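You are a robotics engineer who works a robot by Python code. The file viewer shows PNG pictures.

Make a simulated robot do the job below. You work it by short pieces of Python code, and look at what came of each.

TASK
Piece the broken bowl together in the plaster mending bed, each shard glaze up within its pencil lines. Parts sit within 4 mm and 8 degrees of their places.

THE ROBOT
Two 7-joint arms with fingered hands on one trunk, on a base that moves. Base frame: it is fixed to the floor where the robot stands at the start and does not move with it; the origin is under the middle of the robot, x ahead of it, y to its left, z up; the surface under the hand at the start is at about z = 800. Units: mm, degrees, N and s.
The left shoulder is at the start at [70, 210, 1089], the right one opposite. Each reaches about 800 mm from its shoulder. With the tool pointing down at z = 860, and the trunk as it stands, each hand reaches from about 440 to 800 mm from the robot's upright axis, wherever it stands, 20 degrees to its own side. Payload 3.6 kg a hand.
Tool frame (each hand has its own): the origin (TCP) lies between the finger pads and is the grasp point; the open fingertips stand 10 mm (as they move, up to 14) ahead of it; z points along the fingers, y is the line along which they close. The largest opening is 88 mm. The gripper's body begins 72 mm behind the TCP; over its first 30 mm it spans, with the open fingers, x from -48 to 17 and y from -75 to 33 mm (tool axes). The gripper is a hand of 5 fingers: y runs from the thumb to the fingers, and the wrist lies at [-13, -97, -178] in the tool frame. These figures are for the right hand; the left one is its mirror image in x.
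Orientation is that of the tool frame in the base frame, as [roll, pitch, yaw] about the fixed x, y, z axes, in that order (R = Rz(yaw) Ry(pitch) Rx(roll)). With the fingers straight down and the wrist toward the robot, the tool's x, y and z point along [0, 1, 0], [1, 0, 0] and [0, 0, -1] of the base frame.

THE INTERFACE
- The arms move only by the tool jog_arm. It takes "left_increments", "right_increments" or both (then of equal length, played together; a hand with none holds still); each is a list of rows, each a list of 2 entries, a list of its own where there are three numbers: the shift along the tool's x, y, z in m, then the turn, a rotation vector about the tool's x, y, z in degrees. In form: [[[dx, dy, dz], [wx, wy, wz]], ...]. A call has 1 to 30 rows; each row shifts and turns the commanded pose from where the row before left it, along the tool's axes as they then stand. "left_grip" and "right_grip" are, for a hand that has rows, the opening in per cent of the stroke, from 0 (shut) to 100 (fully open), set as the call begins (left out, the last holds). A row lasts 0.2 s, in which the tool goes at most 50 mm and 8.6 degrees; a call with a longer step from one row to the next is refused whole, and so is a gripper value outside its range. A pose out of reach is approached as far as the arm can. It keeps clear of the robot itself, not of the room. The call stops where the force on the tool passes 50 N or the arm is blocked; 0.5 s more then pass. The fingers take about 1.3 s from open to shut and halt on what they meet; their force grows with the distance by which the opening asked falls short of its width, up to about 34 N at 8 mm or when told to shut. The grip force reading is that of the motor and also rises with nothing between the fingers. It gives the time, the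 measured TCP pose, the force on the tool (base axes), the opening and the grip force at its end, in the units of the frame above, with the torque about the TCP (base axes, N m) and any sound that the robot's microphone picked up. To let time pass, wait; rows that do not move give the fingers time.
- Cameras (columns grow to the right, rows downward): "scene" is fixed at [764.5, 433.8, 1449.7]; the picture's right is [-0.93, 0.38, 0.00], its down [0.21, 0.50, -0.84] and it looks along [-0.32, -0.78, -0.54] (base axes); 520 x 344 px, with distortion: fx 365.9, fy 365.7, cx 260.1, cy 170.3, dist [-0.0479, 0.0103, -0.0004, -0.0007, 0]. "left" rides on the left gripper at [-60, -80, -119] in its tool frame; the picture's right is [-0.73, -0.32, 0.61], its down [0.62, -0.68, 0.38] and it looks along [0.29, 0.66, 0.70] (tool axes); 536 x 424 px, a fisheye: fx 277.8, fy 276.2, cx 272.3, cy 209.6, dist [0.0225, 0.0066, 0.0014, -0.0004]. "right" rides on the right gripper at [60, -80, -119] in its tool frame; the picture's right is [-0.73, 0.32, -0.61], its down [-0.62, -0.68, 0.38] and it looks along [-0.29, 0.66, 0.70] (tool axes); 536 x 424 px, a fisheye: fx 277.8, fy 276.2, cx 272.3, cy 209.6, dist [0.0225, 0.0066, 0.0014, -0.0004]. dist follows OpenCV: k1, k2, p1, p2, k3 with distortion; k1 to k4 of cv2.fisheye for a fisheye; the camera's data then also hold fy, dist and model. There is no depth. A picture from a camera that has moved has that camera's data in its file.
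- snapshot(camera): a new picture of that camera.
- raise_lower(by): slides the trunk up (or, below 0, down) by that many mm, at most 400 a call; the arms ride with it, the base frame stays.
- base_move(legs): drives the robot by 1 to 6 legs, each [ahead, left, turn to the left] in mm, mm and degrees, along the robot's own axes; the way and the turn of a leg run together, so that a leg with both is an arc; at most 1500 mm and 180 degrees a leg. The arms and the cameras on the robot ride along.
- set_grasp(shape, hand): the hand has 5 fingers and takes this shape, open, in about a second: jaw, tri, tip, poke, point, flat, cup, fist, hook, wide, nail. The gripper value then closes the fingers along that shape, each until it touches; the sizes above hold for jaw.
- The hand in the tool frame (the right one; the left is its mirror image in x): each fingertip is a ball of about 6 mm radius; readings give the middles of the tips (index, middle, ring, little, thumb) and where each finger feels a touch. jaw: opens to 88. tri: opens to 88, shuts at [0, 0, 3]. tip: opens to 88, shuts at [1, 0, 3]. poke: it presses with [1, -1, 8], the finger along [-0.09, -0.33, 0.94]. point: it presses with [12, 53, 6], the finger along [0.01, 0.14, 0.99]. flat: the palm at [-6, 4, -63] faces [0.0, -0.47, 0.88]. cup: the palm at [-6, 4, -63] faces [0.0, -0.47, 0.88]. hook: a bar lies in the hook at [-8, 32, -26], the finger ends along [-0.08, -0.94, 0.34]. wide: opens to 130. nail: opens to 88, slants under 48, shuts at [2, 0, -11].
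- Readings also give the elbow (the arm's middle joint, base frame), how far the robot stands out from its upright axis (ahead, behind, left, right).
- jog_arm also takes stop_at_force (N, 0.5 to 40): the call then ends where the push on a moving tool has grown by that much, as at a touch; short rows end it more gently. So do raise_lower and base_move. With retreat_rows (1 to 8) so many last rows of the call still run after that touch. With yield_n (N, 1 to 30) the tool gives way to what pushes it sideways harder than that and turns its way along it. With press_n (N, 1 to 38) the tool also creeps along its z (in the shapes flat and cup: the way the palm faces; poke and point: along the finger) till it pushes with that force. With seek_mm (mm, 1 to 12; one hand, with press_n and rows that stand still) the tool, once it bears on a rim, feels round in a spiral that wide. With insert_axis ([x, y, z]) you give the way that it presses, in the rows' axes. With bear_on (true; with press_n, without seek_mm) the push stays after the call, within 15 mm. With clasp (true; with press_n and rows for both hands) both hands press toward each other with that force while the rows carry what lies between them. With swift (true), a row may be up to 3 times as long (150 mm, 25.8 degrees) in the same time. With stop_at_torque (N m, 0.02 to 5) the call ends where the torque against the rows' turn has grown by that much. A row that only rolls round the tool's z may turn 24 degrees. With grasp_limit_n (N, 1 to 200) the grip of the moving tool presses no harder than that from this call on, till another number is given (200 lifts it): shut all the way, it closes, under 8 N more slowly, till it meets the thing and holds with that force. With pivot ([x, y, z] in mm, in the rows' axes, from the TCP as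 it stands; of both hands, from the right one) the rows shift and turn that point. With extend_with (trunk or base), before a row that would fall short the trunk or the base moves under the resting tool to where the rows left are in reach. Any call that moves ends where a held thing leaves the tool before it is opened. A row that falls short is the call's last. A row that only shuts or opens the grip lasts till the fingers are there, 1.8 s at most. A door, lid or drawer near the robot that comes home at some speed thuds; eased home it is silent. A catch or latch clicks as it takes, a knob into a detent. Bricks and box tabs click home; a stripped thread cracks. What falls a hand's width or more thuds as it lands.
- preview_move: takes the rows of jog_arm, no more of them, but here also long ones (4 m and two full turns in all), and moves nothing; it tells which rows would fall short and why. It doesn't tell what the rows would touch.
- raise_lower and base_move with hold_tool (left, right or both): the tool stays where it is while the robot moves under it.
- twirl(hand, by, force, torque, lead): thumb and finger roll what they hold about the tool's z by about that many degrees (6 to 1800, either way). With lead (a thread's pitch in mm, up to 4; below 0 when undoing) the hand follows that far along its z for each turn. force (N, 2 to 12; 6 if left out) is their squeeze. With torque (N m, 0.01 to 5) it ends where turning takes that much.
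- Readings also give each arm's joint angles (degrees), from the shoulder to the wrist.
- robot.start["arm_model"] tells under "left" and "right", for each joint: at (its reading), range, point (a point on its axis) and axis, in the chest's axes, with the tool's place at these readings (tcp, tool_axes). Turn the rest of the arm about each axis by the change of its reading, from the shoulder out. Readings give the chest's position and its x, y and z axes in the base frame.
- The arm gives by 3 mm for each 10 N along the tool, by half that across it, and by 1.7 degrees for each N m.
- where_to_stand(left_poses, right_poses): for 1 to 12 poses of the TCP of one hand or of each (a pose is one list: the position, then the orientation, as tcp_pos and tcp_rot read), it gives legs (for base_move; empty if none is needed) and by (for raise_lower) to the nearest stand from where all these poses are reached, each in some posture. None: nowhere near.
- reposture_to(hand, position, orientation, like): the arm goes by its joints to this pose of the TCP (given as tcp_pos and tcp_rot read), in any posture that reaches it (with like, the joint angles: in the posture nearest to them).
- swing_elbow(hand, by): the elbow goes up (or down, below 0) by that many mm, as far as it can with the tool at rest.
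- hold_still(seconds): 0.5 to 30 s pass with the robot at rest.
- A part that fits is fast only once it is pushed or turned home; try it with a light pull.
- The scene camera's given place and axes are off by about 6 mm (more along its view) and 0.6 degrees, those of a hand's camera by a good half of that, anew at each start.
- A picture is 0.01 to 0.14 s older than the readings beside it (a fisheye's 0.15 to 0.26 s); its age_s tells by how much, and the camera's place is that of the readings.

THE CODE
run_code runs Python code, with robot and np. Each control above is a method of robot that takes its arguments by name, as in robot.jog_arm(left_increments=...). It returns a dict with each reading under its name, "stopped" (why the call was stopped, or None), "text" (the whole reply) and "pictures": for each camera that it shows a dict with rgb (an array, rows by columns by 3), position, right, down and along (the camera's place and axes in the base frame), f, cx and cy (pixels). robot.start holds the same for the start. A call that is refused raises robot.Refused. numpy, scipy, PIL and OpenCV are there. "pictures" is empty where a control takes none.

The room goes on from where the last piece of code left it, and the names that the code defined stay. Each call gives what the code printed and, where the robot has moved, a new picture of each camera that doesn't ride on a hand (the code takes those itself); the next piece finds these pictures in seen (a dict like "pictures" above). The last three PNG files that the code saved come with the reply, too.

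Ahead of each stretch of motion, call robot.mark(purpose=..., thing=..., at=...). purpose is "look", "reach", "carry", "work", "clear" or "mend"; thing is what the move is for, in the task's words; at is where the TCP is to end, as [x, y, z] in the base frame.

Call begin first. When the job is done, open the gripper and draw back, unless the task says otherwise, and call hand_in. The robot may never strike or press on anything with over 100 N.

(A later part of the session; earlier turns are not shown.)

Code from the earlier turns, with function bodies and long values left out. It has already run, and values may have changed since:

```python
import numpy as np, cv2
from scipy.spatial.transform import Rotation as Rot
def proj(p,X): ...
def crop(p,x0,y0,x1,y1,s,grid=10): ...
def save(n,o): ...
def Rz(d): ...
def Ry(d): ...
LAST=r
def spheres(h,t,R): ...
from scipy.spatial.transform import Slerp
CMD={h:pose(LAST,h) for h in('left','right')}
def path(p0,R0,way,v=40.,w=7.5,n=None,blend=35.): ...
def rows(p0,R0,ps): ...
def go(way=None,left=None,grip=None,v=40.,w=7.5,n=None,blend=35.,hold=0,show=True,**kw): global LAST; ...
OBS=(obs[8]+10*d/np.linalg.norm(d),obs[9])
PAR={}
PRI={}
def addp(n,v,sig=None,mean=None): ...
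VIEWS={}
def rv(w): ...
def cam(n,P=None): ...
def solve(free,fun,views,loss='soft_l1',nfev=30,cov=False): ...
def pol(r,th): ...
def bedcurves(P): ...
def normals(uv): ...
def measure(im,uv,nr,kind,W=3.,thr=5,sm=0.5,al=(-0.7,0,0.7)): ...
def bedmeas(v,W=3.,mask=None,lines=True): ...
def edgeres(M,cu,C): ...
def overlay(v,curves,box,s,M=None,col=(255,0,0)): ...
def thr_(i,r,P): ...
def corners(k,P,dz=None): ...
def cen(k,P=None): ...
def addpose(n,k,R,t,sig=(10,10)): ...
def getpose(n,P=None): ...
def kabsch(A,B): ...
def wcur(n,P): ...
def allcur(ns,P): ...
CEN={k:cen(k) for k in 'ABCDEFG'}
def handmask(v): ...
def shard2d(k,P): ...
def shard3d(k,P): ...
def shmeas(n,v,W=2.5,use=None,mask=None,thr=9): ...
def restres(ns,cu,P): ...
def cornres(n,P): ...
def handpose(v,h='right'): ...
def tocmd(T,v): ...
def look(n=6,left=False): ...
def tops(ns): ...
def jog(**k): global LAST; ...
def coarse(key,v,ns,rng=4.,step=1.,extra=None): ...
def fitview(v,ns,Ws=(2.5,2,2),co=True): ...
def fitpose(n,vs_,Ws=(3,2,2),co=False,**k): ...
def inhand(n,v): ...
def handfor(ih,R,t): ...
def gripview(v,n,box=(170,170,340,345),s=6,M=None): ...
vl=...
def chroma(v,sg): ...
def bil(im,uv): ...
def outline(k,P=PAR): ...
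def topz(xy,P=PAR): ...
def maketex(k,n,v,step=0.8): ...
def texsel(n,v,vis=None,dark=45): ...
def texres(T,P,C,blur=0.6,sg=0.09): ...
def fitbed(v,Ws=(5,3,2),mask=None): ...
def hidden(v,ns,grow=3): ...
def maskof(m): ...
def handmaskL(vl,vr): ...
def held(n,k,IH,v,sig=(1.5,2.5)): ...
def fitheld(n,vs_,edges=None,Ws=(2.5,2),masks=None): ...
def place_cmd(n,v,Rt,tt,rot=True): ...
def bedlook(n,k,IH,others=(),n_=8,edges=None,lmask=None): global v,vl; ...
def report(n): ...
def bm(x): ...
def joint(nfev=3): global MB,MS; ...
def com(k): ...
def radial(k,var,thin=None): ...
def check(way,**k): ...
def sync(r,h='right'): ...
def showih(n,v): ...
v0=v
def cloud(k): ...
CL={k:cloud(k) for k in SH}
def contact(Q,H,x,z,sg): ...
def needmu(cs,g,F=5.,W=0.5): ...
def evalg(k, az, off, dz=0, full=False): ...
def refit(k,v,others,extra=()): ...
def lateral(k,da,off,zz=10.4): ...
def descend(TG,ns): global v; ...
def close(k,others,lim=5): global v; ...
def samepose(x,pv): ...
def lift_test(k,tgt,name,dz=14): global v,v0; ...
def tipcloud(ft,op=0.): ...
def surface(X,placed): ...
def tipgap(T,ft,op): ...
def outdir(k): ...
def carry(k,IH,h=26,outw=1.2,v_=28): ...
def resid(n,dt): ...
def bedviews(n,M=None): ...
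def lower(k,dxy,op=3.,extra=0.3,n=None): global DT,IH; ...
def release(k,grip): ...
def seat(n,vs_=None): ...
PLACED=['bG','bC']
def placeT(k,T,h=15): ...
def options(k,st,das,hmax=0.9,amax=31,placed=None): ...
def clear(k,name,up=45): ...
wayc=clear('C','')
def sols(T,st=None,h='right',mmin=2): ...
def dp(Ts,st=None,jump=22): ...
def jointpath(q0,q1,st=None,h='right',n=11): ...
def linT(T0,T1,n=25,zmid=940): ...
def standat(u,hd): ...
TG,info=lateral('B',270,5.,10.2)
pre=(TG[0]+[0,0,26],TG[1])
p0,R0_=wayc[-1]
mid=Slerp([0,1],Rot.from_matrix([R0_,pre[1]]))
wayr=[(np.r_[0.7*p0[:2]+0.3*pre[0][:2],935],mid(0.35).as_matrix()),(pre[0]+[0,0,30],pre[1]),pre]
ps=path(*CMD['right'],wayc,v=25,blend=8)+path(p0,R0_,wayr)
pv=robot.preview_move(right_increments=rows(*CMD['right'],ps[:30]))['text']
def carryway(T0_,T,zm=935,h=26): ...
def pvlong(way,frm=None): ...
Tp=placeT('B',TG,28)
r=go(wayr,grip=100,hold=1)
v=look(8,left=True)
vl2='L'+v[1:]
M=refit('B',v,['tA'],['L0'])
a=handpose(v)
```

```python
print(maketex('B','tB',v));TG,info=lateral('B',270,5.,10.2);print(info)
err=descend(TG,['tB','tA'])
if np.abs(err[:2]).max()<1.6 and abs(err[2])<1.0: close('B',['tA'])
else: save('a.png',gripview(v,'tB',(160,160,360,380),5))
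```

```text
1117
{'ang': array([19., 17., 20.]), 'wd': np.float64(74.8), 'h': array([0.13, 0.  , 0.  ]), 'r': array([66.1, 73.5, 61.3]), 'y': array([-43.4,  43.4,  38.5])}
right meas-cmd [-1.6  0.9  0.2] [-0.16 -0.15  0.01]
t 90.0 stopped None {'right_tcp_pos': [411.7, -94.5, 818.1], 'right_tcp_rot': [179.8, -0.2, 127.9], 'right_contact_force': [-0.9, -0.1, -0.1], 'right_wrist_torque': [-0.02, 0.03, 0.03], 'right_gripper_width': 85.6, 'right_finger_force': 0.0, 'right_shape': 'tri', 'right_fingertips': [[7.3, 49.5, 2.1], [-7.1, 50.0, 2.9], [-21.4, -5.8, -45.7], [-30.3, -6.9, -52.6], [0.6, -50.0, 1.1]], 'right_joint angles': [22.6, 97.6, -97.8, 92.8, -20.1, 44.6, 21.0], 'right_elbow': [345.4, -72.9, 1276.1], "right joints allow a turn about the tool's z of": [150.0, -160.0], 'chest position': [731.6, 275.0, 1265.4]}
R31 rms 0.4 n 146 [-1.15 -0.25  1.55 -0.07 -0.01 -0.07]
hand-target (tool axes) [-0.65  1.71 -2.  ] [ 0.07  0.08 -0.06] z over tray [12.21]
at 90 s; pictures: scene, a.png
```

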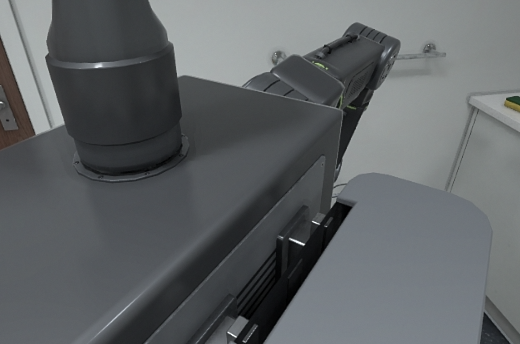

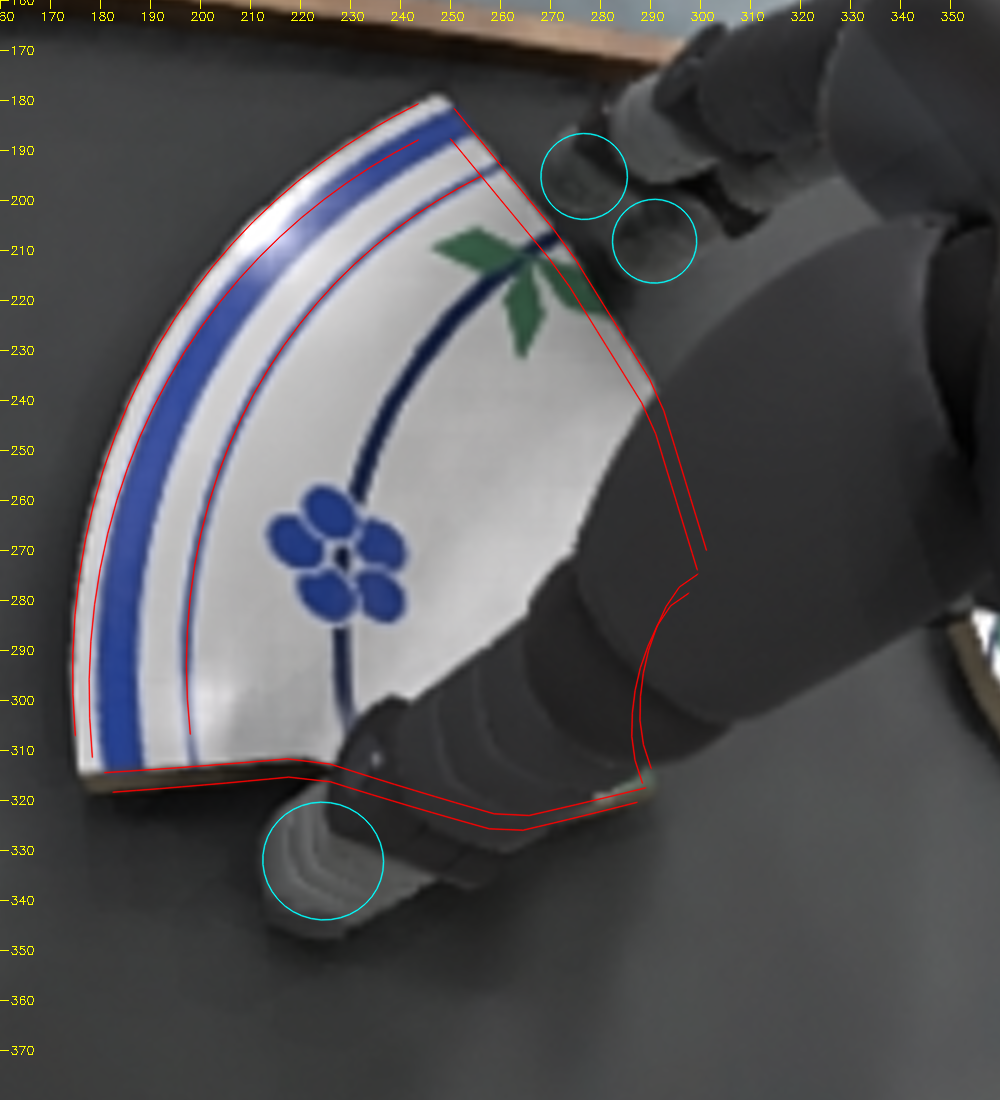

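```python
def nudge(TG,ns):
    global v
    c=tocmd(TG,v);go([c],n=1,hold=1,show=False)
    v=look();M=fitview(v,ns,co=False,Ws=(4,3,2,2));a=handpose(v);err=TG[1].T@(a[0]-TG[0]);print('hand-target (tool axes)',err,'z over tray',a[0][2]-PAR['zt'],LAST.get('right_touch'),LAST['right_contact_force']);return err
err=nudge(TG,['tB','tA'])
if np.abs(err[:2]).max()<1.6 and abs(err[2])<1.2: close('B',['tA'])
```

```text
R32 rms 0.4 n 144 [-0.57  0.43  1.6  -0.06 -0.08 -0.12]
hand-target (tool axes) [-0.54  0.76 -0.67] z over tray [10.87] [None, [-11.4, 53.2, 9.8], None, None, None] [0.4, 0.7, 0.5]
t 92.1 stopped None {'right_tcp_pos': [411.0, -94.4, 816.3], 'right_tcp_rot': [179.7, -0.2, 127.9], 'right_contact_force': [-0.6, -0.9, 2.2], 'right_mean force': [0.07, -0.03, 0.78], 'right_wrist_torque': [0.02, -0.07, -0.02], 'right_gripper_width': 70.7, 'right_finger_force': 5.0, 'right_shape': 'tri', 'right_fingertips': [[8.3, 41.8, 2.5], [-8.5, 37.0, 3.5], [-21.4, -6.4, -46.6], [-29.4, -6.5, -52.6], [-0.6, -43.6, 3.0]], 'right_touch': [[8.6, 38.1, 3.0], [-7.4, 34.2, 5.4], None, None, [2.4, -39.7, 2.2]], 'right_joint angles': [22.6, 97.2, -98.0, 92.1, -19.8, 44.9, 20.6], 'right_elbow': [344.4, -70.2, 1272.5], "right joints allow a turn about the tool's z of": [150.0, -160.0], 'chest position': [731.6, 275.1, 1265.4]}
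R33 rms 0.62 n 27 [-0.74  0.23  1.45 -0.1   0.05 -0.24]
hB rms 0.1 edges 108 texels [1025] [-1.63 -0.04  1.18  0.89 -0.11  1.06] sd [0.02 0.01 0.03 0.07 0.05 0.04]
moved [-0.87 -0.78 -0.27 -0.15 -0.63  0.72]
at 92 s; pictures: scene, a.png
```

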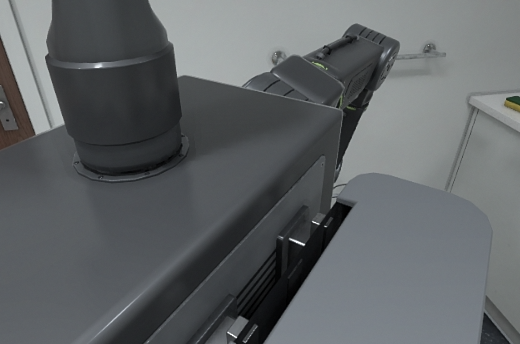

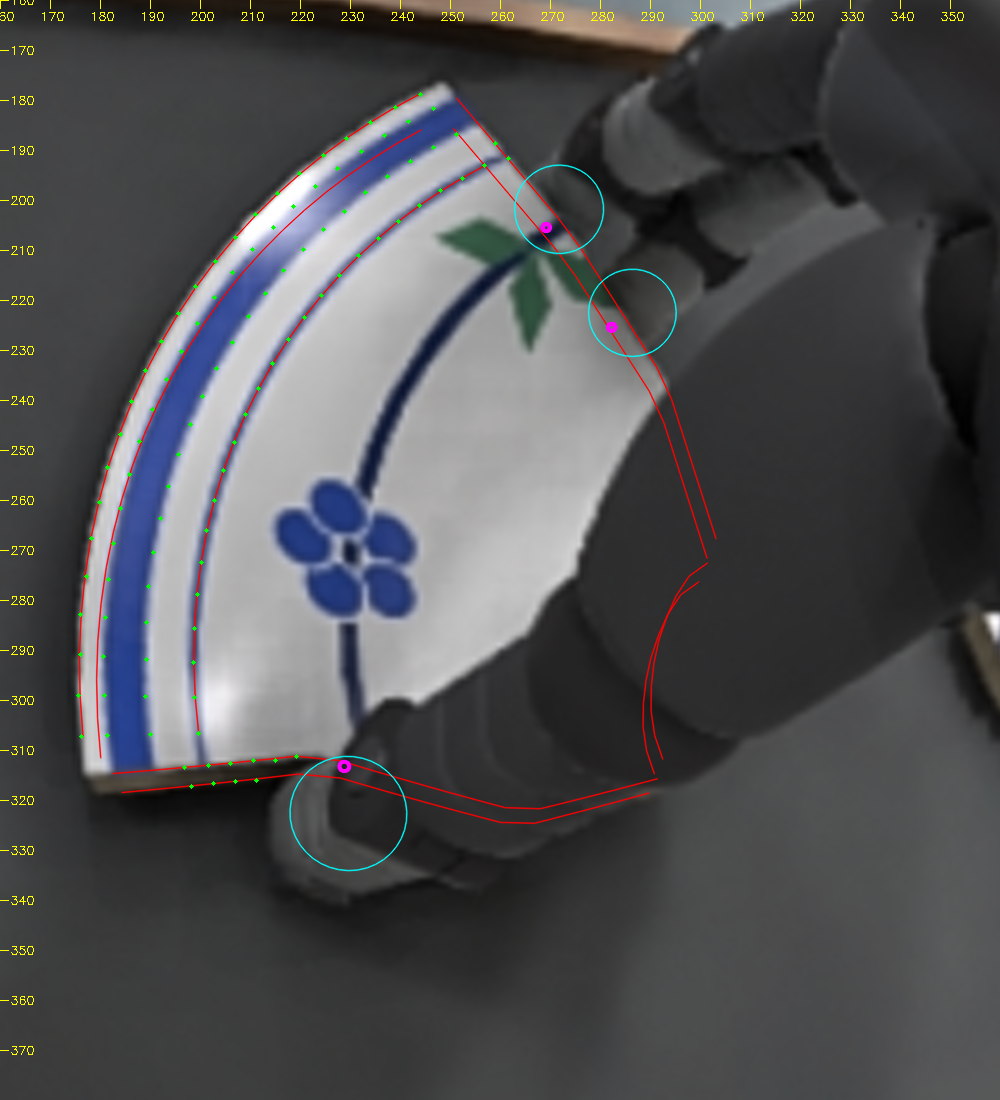

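```python
st=lift_test('B',PAR['bed']+CEN['B']+[0,0,12],'wide wall shard with two blue flowers to its pencil field')
IH=inhand('hB',v0)
def plan_repose(k,IH,up,h,outw=1.5,show=3):
    T=handfor(IH,np.eye(3),PAR['bed']+outw*outdir(k)+[0,0,h]);p0,R0_=CMD['right'];S=(p0+[0,0,up],R0_)
    Q0,_,_=sols(S,mmin=-3);q0=Q0[np.abs(Q0-LAST['right_joint angles']).sum(1).argmin()];Q,m,E=sols(T);Qe,me,_=sols((T[0]-[0,0,h-10],T[1]));X=CL[k][0][::60]@IH[0].T+IH[1] if k else None;out=[];sl=spheres('left',*OBS)
    for q,mm in zip(Q,m):
        j=np.abs(Qe-q).sum(1).argmin();mm=min(mm,me[j]) if np.abs(Qe[j]-q).max()<20 else -9
        cost=np.abs(q-q0).max()+0.2*np.abs(q-q0).sum()-3*min(mm,25);out.append((cost,mm,q))
    out.sort(key=lambda a:a[0]);res_=[]
    for cost,mm,q in out[:show]:
        g=[];tl=[];cl=[]
        for p,R,P in jointpath(q0,q,n=21):
            s=spheres('right',p,R);W=np.vstack([X@R.T+p,s[:,:3]-s[:,3:]*[0,0,1]]);near=np.hypot(*(W[:,:2]-PAR['bed'][:2]).T)<100
            g.append((W[:,2]-np.where(near,885,822)).min());tl.append(np.degrees(np.arccos(-R[2,2])));cl.append((np.linalg.norm(s[:,None,:3]-sl[None,:,:3],axis=2)-s[:,None,3]-sl[None,:,3]).min())
        print('q',q.round(),'margin',round(mm),'clearance',np.round(g[::2]),'min',round(min(g)),'tilt',round(max(tl)),'left',round(min(cl)));res_.append(q)
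    return S,T,res_
if not st:S,T,qs=plan_repose('B',IH,50,55)
```

```text
right meas-cmd [-1.3  1.4 -0.1] [-0.02 -0.01 -0.05]
t 93.5 stopped None {'right_tcp_pos': [410.2, -94.6, 829.8], 'right_tcp_rot': [179.8, -0.3, 127.9], 'right_contact_force': [-0.5, 0.4, 0.0], 'right_wrist_torque': [-0.02, 0.01, -0.02], 'right_gripper_width': 71.3, 'right_finger_force': 4.9, 'right_shape': 'tri', 'right_fingertips': [[8.2, 40.9, 4.3], [-7.3, 36.1, 3.1], [-20.2, -4.8, -53.2], [-30.5, -5.1, -58.0], [-0.6, -43.6, 3.0]], 'right_touch': [[8.4, 38.0, 3.3], [-5.5, 32.8, 4.6], None, None, [0.7, -39.4, 2.4]], 'right_joint angles': [22.5, 99.5, -97.0, 94.3, -21.0, 45.3, 22.0], 'right_elbow': [343.0, -69.1, 1283.9], "right joints allow a turn about the tool's z of": [150.0, -160.0], 'chest position': [731.5, 275.0, 1265.4]}
q [ 61.  56. -92. 108.  23. -38. 108.] margin 36 clearance [ 41.  17.   3.  -4.  -7.  -4. -51. -44. -31. -13.   7.] min -51 tilt 32 left 84
q [ 58.  56. -88. 108.  24. -39. 106.] margin 36 clearance [ 41.  18.   4.  -3.  -6.  -3. -49. -43. -30. -12.   7.] min -49 tilt 32 left 84
q [ 64.  56. -96. 108.  22. -37. 111.] margin 36 clearance [ 41.  17.   2.  -5.  -8.  -5. -53. -46. -32. -13.   7.] min -53 tilt 32 left 84
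at 93 s; pictures: scene, a.png
```

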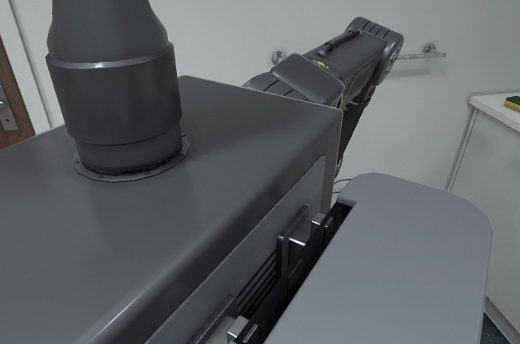

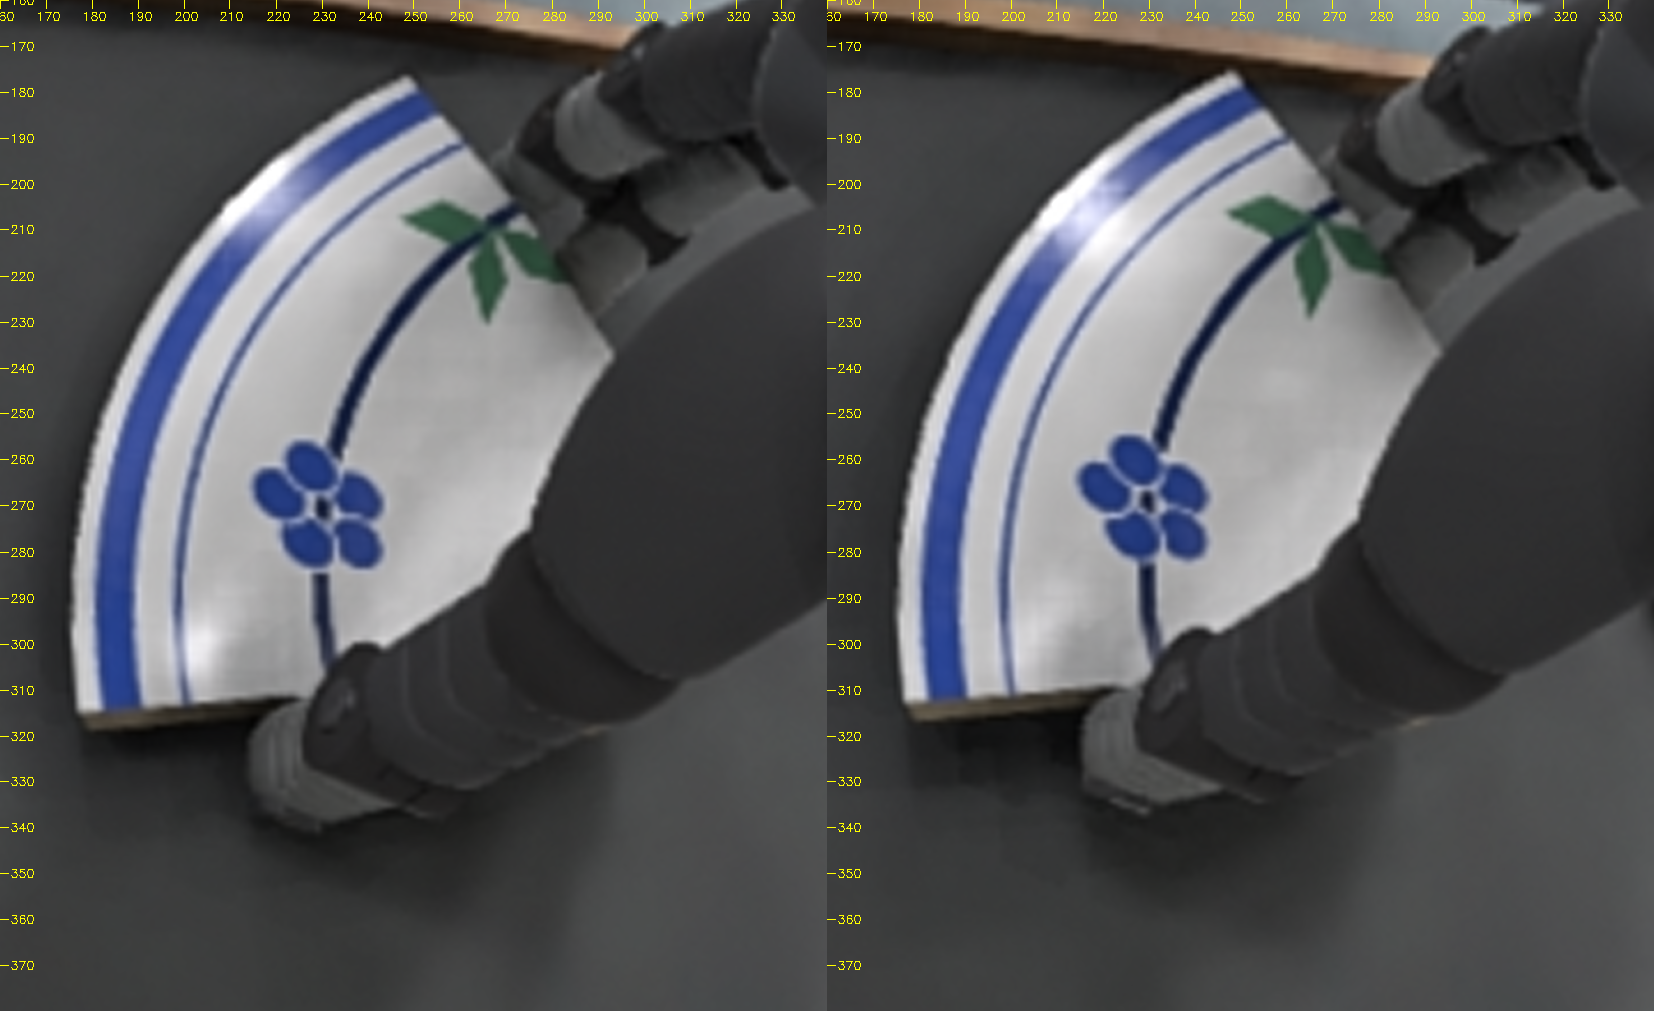

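```python
T=handfor(IH,np.eye(3),PAR['bed']+1.5*outdir('B')+[0,0,28]);Tf=(T[0]-[0,0,17],T[1]);p0,R0_=CMD['right'];found=[]
def famway(T,f1,f2,tx,ty,dy=0,zm=935):
    p0,R0_=CMD['right'];mid=Slerp([0,1],Rot.from_matrix([R0_,T[1]]));d=np.linalg.norm(T[0][:2]-p0[:2]);f=min(0.85,1-60/d)
    return [(np.r_[p0[:2]+0.06*(T[0]-p0)[:2],p0[2]+45],mid(f1).as_matrix()),(np.r_[p0[:2]+0.5*(T[0]-p0)[:2]+[0,dy],zm-10],rv(np.array([tx,ty,0.]))@mid(f2).as_matrix()),(np.r_[p0[:2]+f*(T[0]-p0)[:2],zm],mid(0.93).as_matrix()),(T[0]+[0,0,22],T[1]),T]
for f2 in(0.55,0.35,0.75):
    for tx,ty in((0,0),(15,0),(-15,0),(0,15),(0,-15),(25,0),(0,-25),(-25,0),(0,25)):
        way=famway(T,0.1,f2,tx,ty);ps=path(p0,R0_,way,v=28,blend=22)+[Tf]
        if len(ps)>30:ps=path(p0,R0_,way,n=29,v=28,blend=22)+[Tf]
        t=robot.preview_move(right_increments=rows(p0,R0_,ps))['text'].split('\n')[0];print(f2,tx,ty,len(ps),t[:130])
        if t.startswith('every'):found.append(way)
print(LAST['time'])
```

```text
0.55 0 0 23 right hand would fall short: row 18, 19, 20, 21, 22, 23 (row 18: joint 1, 7 at its end (1 is at the shoulder); short by 14.0 mm an
0.55 15 0 23 right hand would fall short: row 19, 20, 21, 22, 23 (row 19: joint 1, 2 at its end (1 is at the shoulder); short by 11.0 mm and 1.
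0.55 -15 0 23 every row is in reach
0.55 0 15 23 right hand would fall short: row 18, 19, 20, 21, 22, 23 (row 18: joint 1, 7 at its end (1 is at the shoulder); short by 10.0 mm an
0.55 0 -15 23 every row is in reach
0.55 25 0 23 right hand would fall short: row 19, 20, 21, 22, 23 (row 19: joint 1, 2 at its end (1 is at the shoulder); short by 11.0 mm and 1.
0.55 0 -25 23 every row is in reach
0.55 -25 0 24 every row is in reach
0.55 0 25 24 right hand would fall short: row 19, 20, 21, 22, 23, 24 (row 19: joint 1, 7 at its end (1 is at the shoulder); short by 13.0 mm an
0.35 0 0 25 right hand would fall short: row 21, 22, 23, 24, 25 (row 21: joint 1, 2 at its end (1 is at the shoulder); short by 12.0 mm and 1.
0.35 15 0 25 right hand would fall short: row 21, 22, 23, 24, 25 (row 21: joint 1, 2 at its end (1 is at the shoulder); short by 14.0 mm and 1.
0.35 -15 0 26 every row is in reach
0.35 0 15 26 right hand would fall short: row 21, 22, 23, 24, 25, 26 (row 21: joint 1, 7 at its end (1 is at the shoulder); short by 13.0 mm an
0.35 0 -15 26 every row is in reach
0.35 25 0 25 every row is in reach
0.35 0 -25 26 every row is in reach
0.35 -25 0 27 every row is in reach
0.35 0 25 26 right hand would fall short: row 21, 22, 23, 24, 25, 26 (row 21: joint 1, 7 at its end (1 is at the shoulder); short by 12.0 mm an
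0.75 0 0 25 every row is in reach
0.75 15 0 25 right hand would fall short: row 21, 22, 23, 24, 25 (row 21: joint 1, 2 at its end (1 is at the shoulder); short by 11.0 mm and 1.
0.75 -15 0 24 every row is in reach
0.75 0 15 25 every row is in reach
0.75 0 -15 25 right hand would fall short: row 21, 22, 23, 24, 25 (row 21: joint 1, 2 at its end (1 is at the shoulder); short by 14.0 mm and 1.
0.75 25 0 26 right hand would fall short: row 22, 23, 24, 25, 26 (row 22: joint 1, 2 at its end (1 is at the shoulder); short by 13.0 mm and 1.
0.75 0 -25 25 every row is in reach
0.75 -25 0 24 every row is in reach
0.75 0 25 25 every row is in reach
93.5
at 93 s; pictures: scene
```

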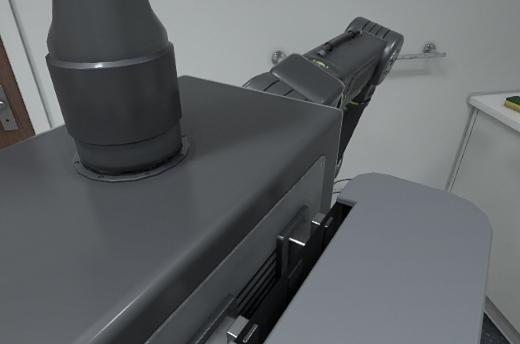

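```python
def clearance(k,IH,ps):
    X=CL[k][0][::40]@IH[0].T+IH[1];g=[];cl=[];sl=spheres('left',*OBS)
    for p,R in ps:
        s=spheres('right',p,R);W=np.vstack([X@R.T+p,s[5:,:3]-s[5:,3:]*[0,0,1]]+[c@R.T+p for c in tipcloud(LAST['right_fingertips'])]);g.append((W[:,2]-surface(W,PLACED)).min());cl.append((np.linalg.norm(s[:,None,:3]-sl[None,:,:3],axis=2)-s[:,None,3]-sl[None,:,3]).min())
    print('clearance on the way',np.round(g),'left hand',round(min(cl)));return min(g[2:]),min(cl)
def arrive(k,way,**kw):
    r=go(way,hold=1,**kw)
    if r['stopped']:return
    n='h'+k;MB_=bedlook(n,k,IH,PLACED);coarse_tex(n);M=fitheld(n,[v,vl]);report(n);ih=inhand(n,v);print('slip',ih[0]@CEN[k]+ih[1]-IH[0]@CEN[k]-IH[1],np.degrees(Rot.from_matrix(ih[0]@IH[0].T).as_rotvec()));bedviews(n,M)
def coarse_tex(n):
    T_=[texsel(n,x) for x in(v,vl)];solve([n],lambda P,C:texres(T_,P,C,blur=1.5),[v,vl],nfev=10)
way=famway(T,0.1,0.55,-15,0);g,cl=clearance('B',IH,path(p0,R0_,way,v=28,blend=22))
if g>10 and cl>20:arrive('B',way,v=28,blend=22)
```

```text
clearance on the way [ 20.  40.  55.  61.  66.  72.  77.  82.  87.  92.  96.  99. 100.  99.  56.  44.  39.  45.  48.  42.  26.  17.] left hand 86
right meas-cmd [1.  0.  0.6] [-0.08  0.01  0.13]
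t 98.3 stopped None {'right_tcp_pos': [910.4, -244.2, 894.7], 'right_tcp_rot': [-178.9, -31.9, 20.7], 'right_contact_force': [-0.2, 0.3, 0.0], 'right_wrist_torque': [-0.01, 0.0, 0.02], 'right_gripper_width': 70.0, 'right_finger_force': 4.4, 'right_shape': 'tri', 'right_fingertips': [[7.5, 40.9, 3.8], [-7.3, 36.1, 3.1], [-20.5, -3.5, -53.3], [-31.2, -4.9, -57.7], [-0.6, -43.6, 3.0]], 'right_touch': [[8.0, 37.2, 3.6], [-6.8, 32.2, 4.2], None, None, [1.1, -39.0, 2.9]], 'right_joint angles': [51.1, 54.5, -83.0, 106.1, 21.1, -38.4, 103.9], 'right_elbow': [501.3, -165.5, 1139.9], "right joints allow a turn about the tool's z of": [160.0, -150.0], 'chest position': [733.0, 274.7, 1264.5]}
R35 bed rms 0.56 n 58 [ 0.03 -0.82  0.6  -0.04  0.    0.03]
L35 bed rms 0.56 n 63 [-0.22 -0.68 -0.73 -0.05 -0.05 -0.04]
hB rms 0.27 edges 152 texels [998, 997] [ 1.01  0.05  0.32 -0.    0.88  0.32] sd [0.01 0.02 0.02 0.04 0.04 0.02]
hB |d| 28.0 up-slope,ccw,normal [16.14 -0.52 22.93] roll,pitch,spin [0.62 0.95 0.16]
slip [0.99 0.31 0.23] [ 0.43 -0.83 -0.09]
at 98 s; pictures: scene, a.png, b.png, c.png
```

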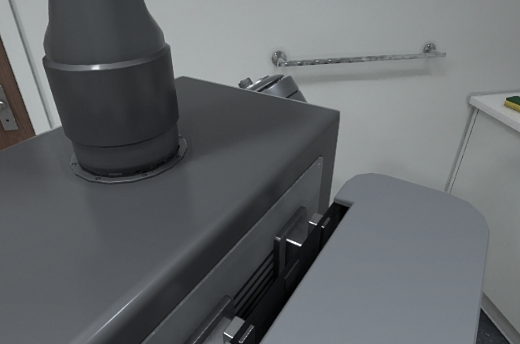

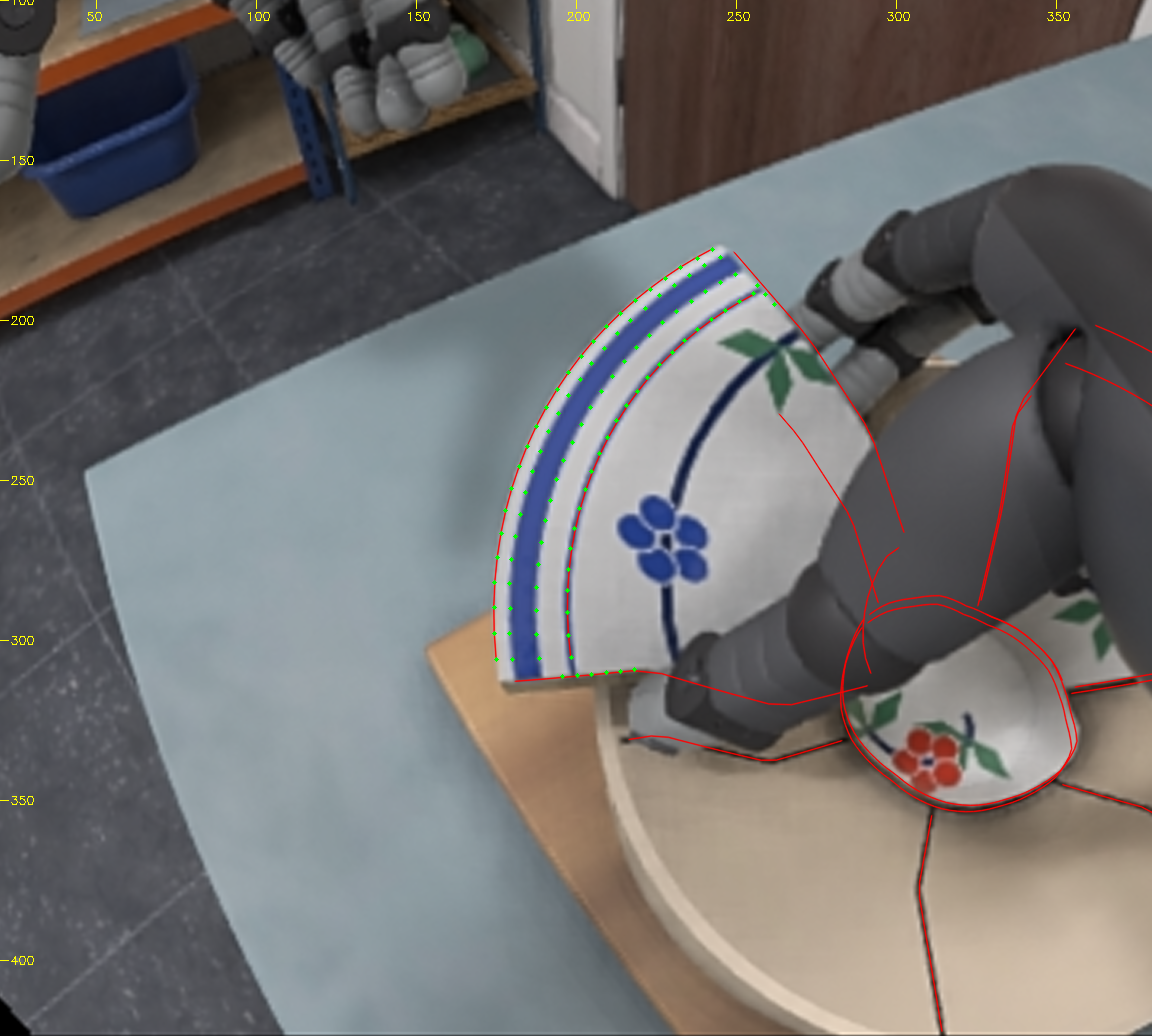

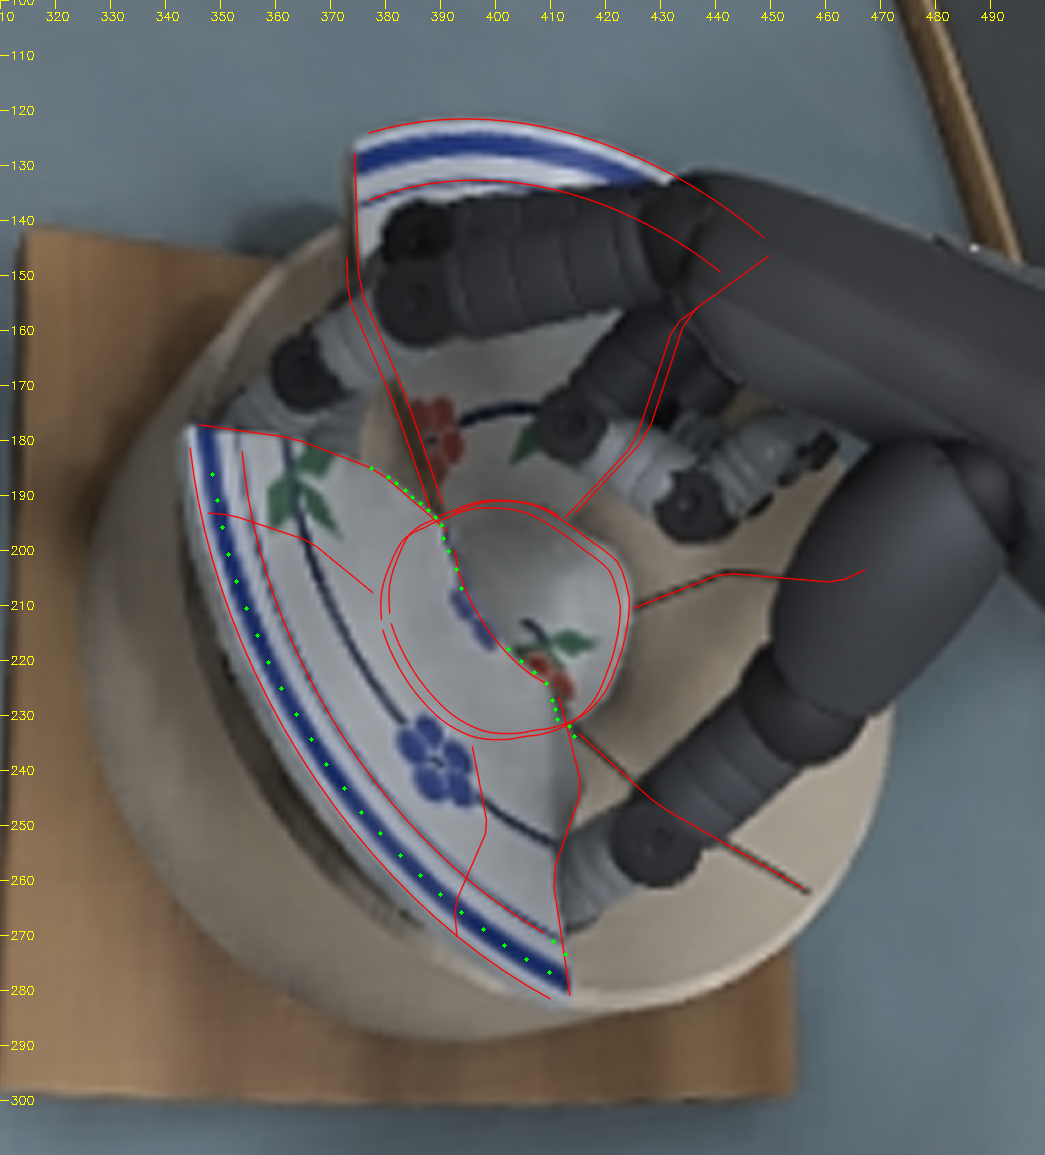

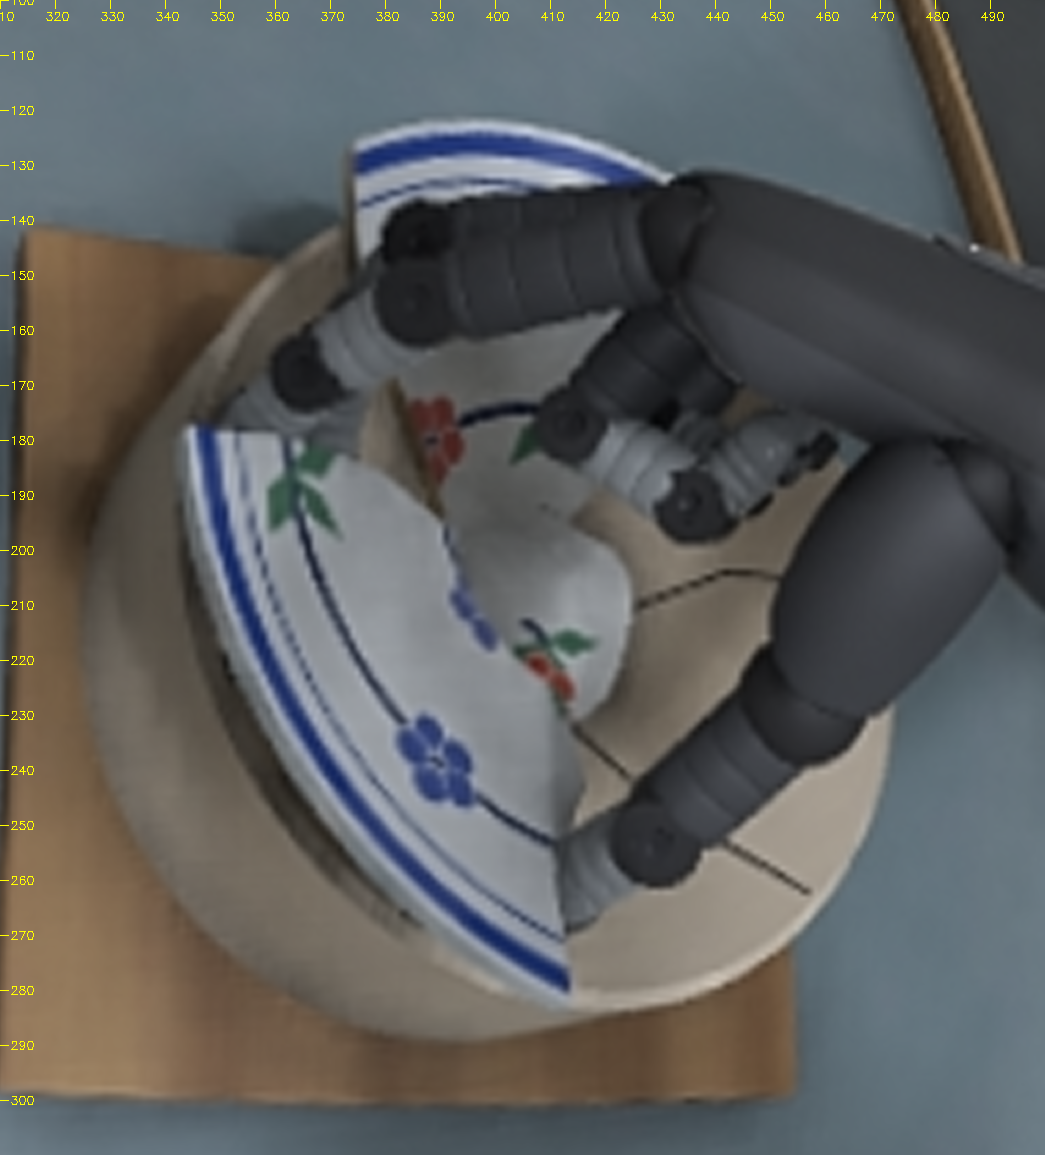

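```python
cs_=np.array([PAR['p_board_'+k] for k in('xm_yp','xm_ym','xp_yp','xp_ym')]);addp('board',[*cs_[:,:2].mean(0),94.3,-10.7,cs_[:,2].mean()],np.array([2,2,2,1,2.]))
SB=np.linspace(-0.95,0.95,30)
def boardcurves(P):
    b=P['board'];o={}
    for i in range(4):
        Q=Rz(b[3]+90*i)[:2,:2];o[f'brd{i}']=np.c_[np.c_[np.full(30,b[2]),SB*b[2]]@Q.T+b[:2],np.full(30,b[4])]
    return o
def blocked(q,X):
    # does the bed or the bowl stand between the camera and these points?
    s=np.linspace(0.01,0.6,60)[:,None,None];Y=X+(q['position']-X)*s;r=np.hypot(Y[...,0]-PAR['bed'][0],Y[...,1]-PAR['bed'][1])
    return (((r<83)&(Y[...,2]<872))|((r<95)&(Y[...,2]>865)&(Y[...,2]<890))).any(0)
def boardmeas(v,W,mk=None):
    q=cam(v);im=VIEWS[v]['img'];M=[]
    for i,(k,X) in enumerate(boardcurves(PAR).items()):
        n=np.r_[pol(1,PAR['board'][3]+90*i),0]
        if (q['position']-X[15])@n>-5:continue
        uv=proj(q,X);nr=normals(uv);m,ok,val=measure(im[...,0]-0.8*im[...,2],uv,nr,'abs',W,5);ok&=~blocked(q,X)
        if mk:ok&=mk(k,X,uv)
        if ok.any():M.append((v,k,np.where(ok)[0],m[ok],nr[ok],0.5))
    return M
vv=['L3','L1','R1','R2','R13','L13','R15','L27','L28']
for W in(3,2):
    M=sum([boardmeas(x,W,maskof(VIEWS[x]['hm']) if 'hm' in VIEWS[x] else None) for x in vv],[]);print(solve(['board'],lambda P,C:edgeres(M,boardcurves(P),C),vv,nfev=6)[0],PAR['board'],len(M))
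print([cam(x)['position'] for x in('L3','L13','L14','L15','L27','L28','L29','L35')])
def fitbed(v,Ws=(5,3,2),mask=None,ref=None):
    p=VIEWS[v];hm=p.get('hm');hm=handmask(v) if hm is None else hm;p['hm']=hm
    def mk(k,X,uv):
        i=np.clip(np.round(uv).astype(int),0,[535,423]);ok=~hm[i[:,1],i[:,0]]
        if k=='bot':ok&=~blocked(cam(v),X+np.r_[(X[:,:2]-PAR['bed'][:2]).T*0.06,[np.zeros(len(X))]].T)
        return ok&mask(k,X,uv) if mask else ok
    cu={**bedcurves(PAR),**boardcurves(PAR)}
    for W in Ws:
        M=bedmeas(v,W,mk)+boardmeas(v,W,mk);T_=[texsel(n,v,(lambda Wd,uv:maskof(ref[1])(None,None,uv))) for n in ref[0]] if ref and W<4 else []
        e,sd=solve(['v_'+v],lambda P,C:np.r_[edgeres(M,cu,C),texres(T_,P,C,sg=0.25)],[v],nfev=6,cov=True)
    print(v,'bed rms',round(e,2),'n',sum(len(m[2]) for m in M),[len(a[2]) for a in T_],PAR['v_'+v]);return M
def fitboth(n,k,IH,others,first=True):
    ns=list(others)+([n] if n else [])
    if n and IH is not None:held(n,k,IH,v)
    ref=lambda x:(list(others),hidden(x,[n] if n and n[0]=='h' else []))
    Mr=fitbed(v,(5,3,2) if first else(2,2),mask=maskof(hidden(v,ns)),ref=ref(v));handmaskL(vl,v)
    if n and IH is not None:held(n,k,IH,v)
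    Ml=fitbed(vl,(2.5,2),mask=maskof(hidden(vl,ns)),ref=ref(vl));return Mr+Ml
def bedlook(n,k,IH,others=(),n_=8):
    global v,vl
    pl=vl;v=look(n_,left=True);vl='L'+v[1:];samepose(vl,pl);PRI['v_'+vl]=(PAR['v_'+vl].copy(),np.array([.5,.5,.5,.08,.08,.08]))
    return fitboth(n,k,IH,others)
MB_=fitboth('hB','B',inhand('hB',v),PLACED,False);M=fitheld('hB',[v,vl]);report('hB')
lower('B',1.5*outdir('B'))
```

```text
0.20098081055028894 [ 859.31 -260.46   94.42  -10.72  810.04] 16
0.20295063199563693 [ 859.33 -260.47   94.43  -10.73  809.95] 16
[array([1031.24, -191.63, 1094.86]), array([1031.45, -191.23, 1095.37]), array([1031.76, -190.86, 1095.67]), array([1031.95, -191.41, 1095.35]), array([1031.56, -191.47, 1095.4 ]), array([1031.52, -191.45, 1095.28]), array([1031.49, -191.1 , 1095.26]), array([1031.29, -191.4 , 1095.23])]
R35 bed rms 0.13 n 67 [723, 286] [-0.   -0.82  0.63 -0.03 -0.    0.07]
L35 bed rms 0.17 n 70 [170, 622] [-0.22 -0.68 -0.72 -0.06 -0.05 -0.05]
hB rms 0.26 edges 152 texels [1005, 997] [-0.01  0.05  0.11  0.06  0.26  0.26] sd [0.01 0.01 0.02 0.03 0.04 0.03]
hB |d| 28.2 up-slope,ccw,normal [16.26 -0.41 23.01] roll,pitch,spin [0.92 1.16 0.33]
gaps [-10.01 -11.77 -11.4 ] release height 12.1
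every row is in reach
right meas-cmd [ 1.7 -0.6 -0. ] [-0.1  -0.02 -0.09]
t 99.9 stopped None {'right_tcp_pos': [910.5, -244.4, 877.9], 'right_tcp_rot': [-179.6, -33.1, 20.1], 'right_contact_force': [0.4, 0.6, -0.9], 'right_mean force': [0.01, -0.21, -1.17], 'right_wrist_torque': [-0.01, -0.01, 0.01], 'right_gripper_width': 69.8, 'right_finger_force': 5.1, 'right_shape': 'tri', 'right_fingertips': [[7.5, 40.9, 3.8], [-7.3, 36.1, 3.1], [-20.5, -3.5, -53.3], [-31.2, -4.9, -57.7], [-0.6, -43.6, 3.0]], 'right_touch': [[8.4, 36.6, 4.3], [-6.5, 31.8, 4.4], None, None, [1.0, -39.2, 2.9]], 'right_joint angles': [47.3, 53.3, -81.2, 103.9, 16.0, -36.5, 107.1], 'right_elbow': [504.4, -157.8, 1127.6], "right joints allow a turn about the tool's z of": [160.0, -140.0], 'chest position': [733.1, 274.7, 1264.5]}
R36 bed rms 0.11 n 52 [668, 4] [-0.59 -1.19 -0.28 -0.08  0.07  0.01]
L36 bed rms 0.17 n 61 [576, 314] [-0.36 -0.56 -0.62 -0.07 -0.08 -0.04]
hB rms 0.24 edges 153 texels [1009, 1009] [ 0.28  0.   -0.42  0.04  0.32  0.04] sd [0.01 0.   0.01 0.03 0.04 0.03]
off the release pose [ 1.45 -0.2  -1.49] [-0.18  0.27 -0.21]
at 100 s; pictures: scene, a.png, b.png, c.png
```

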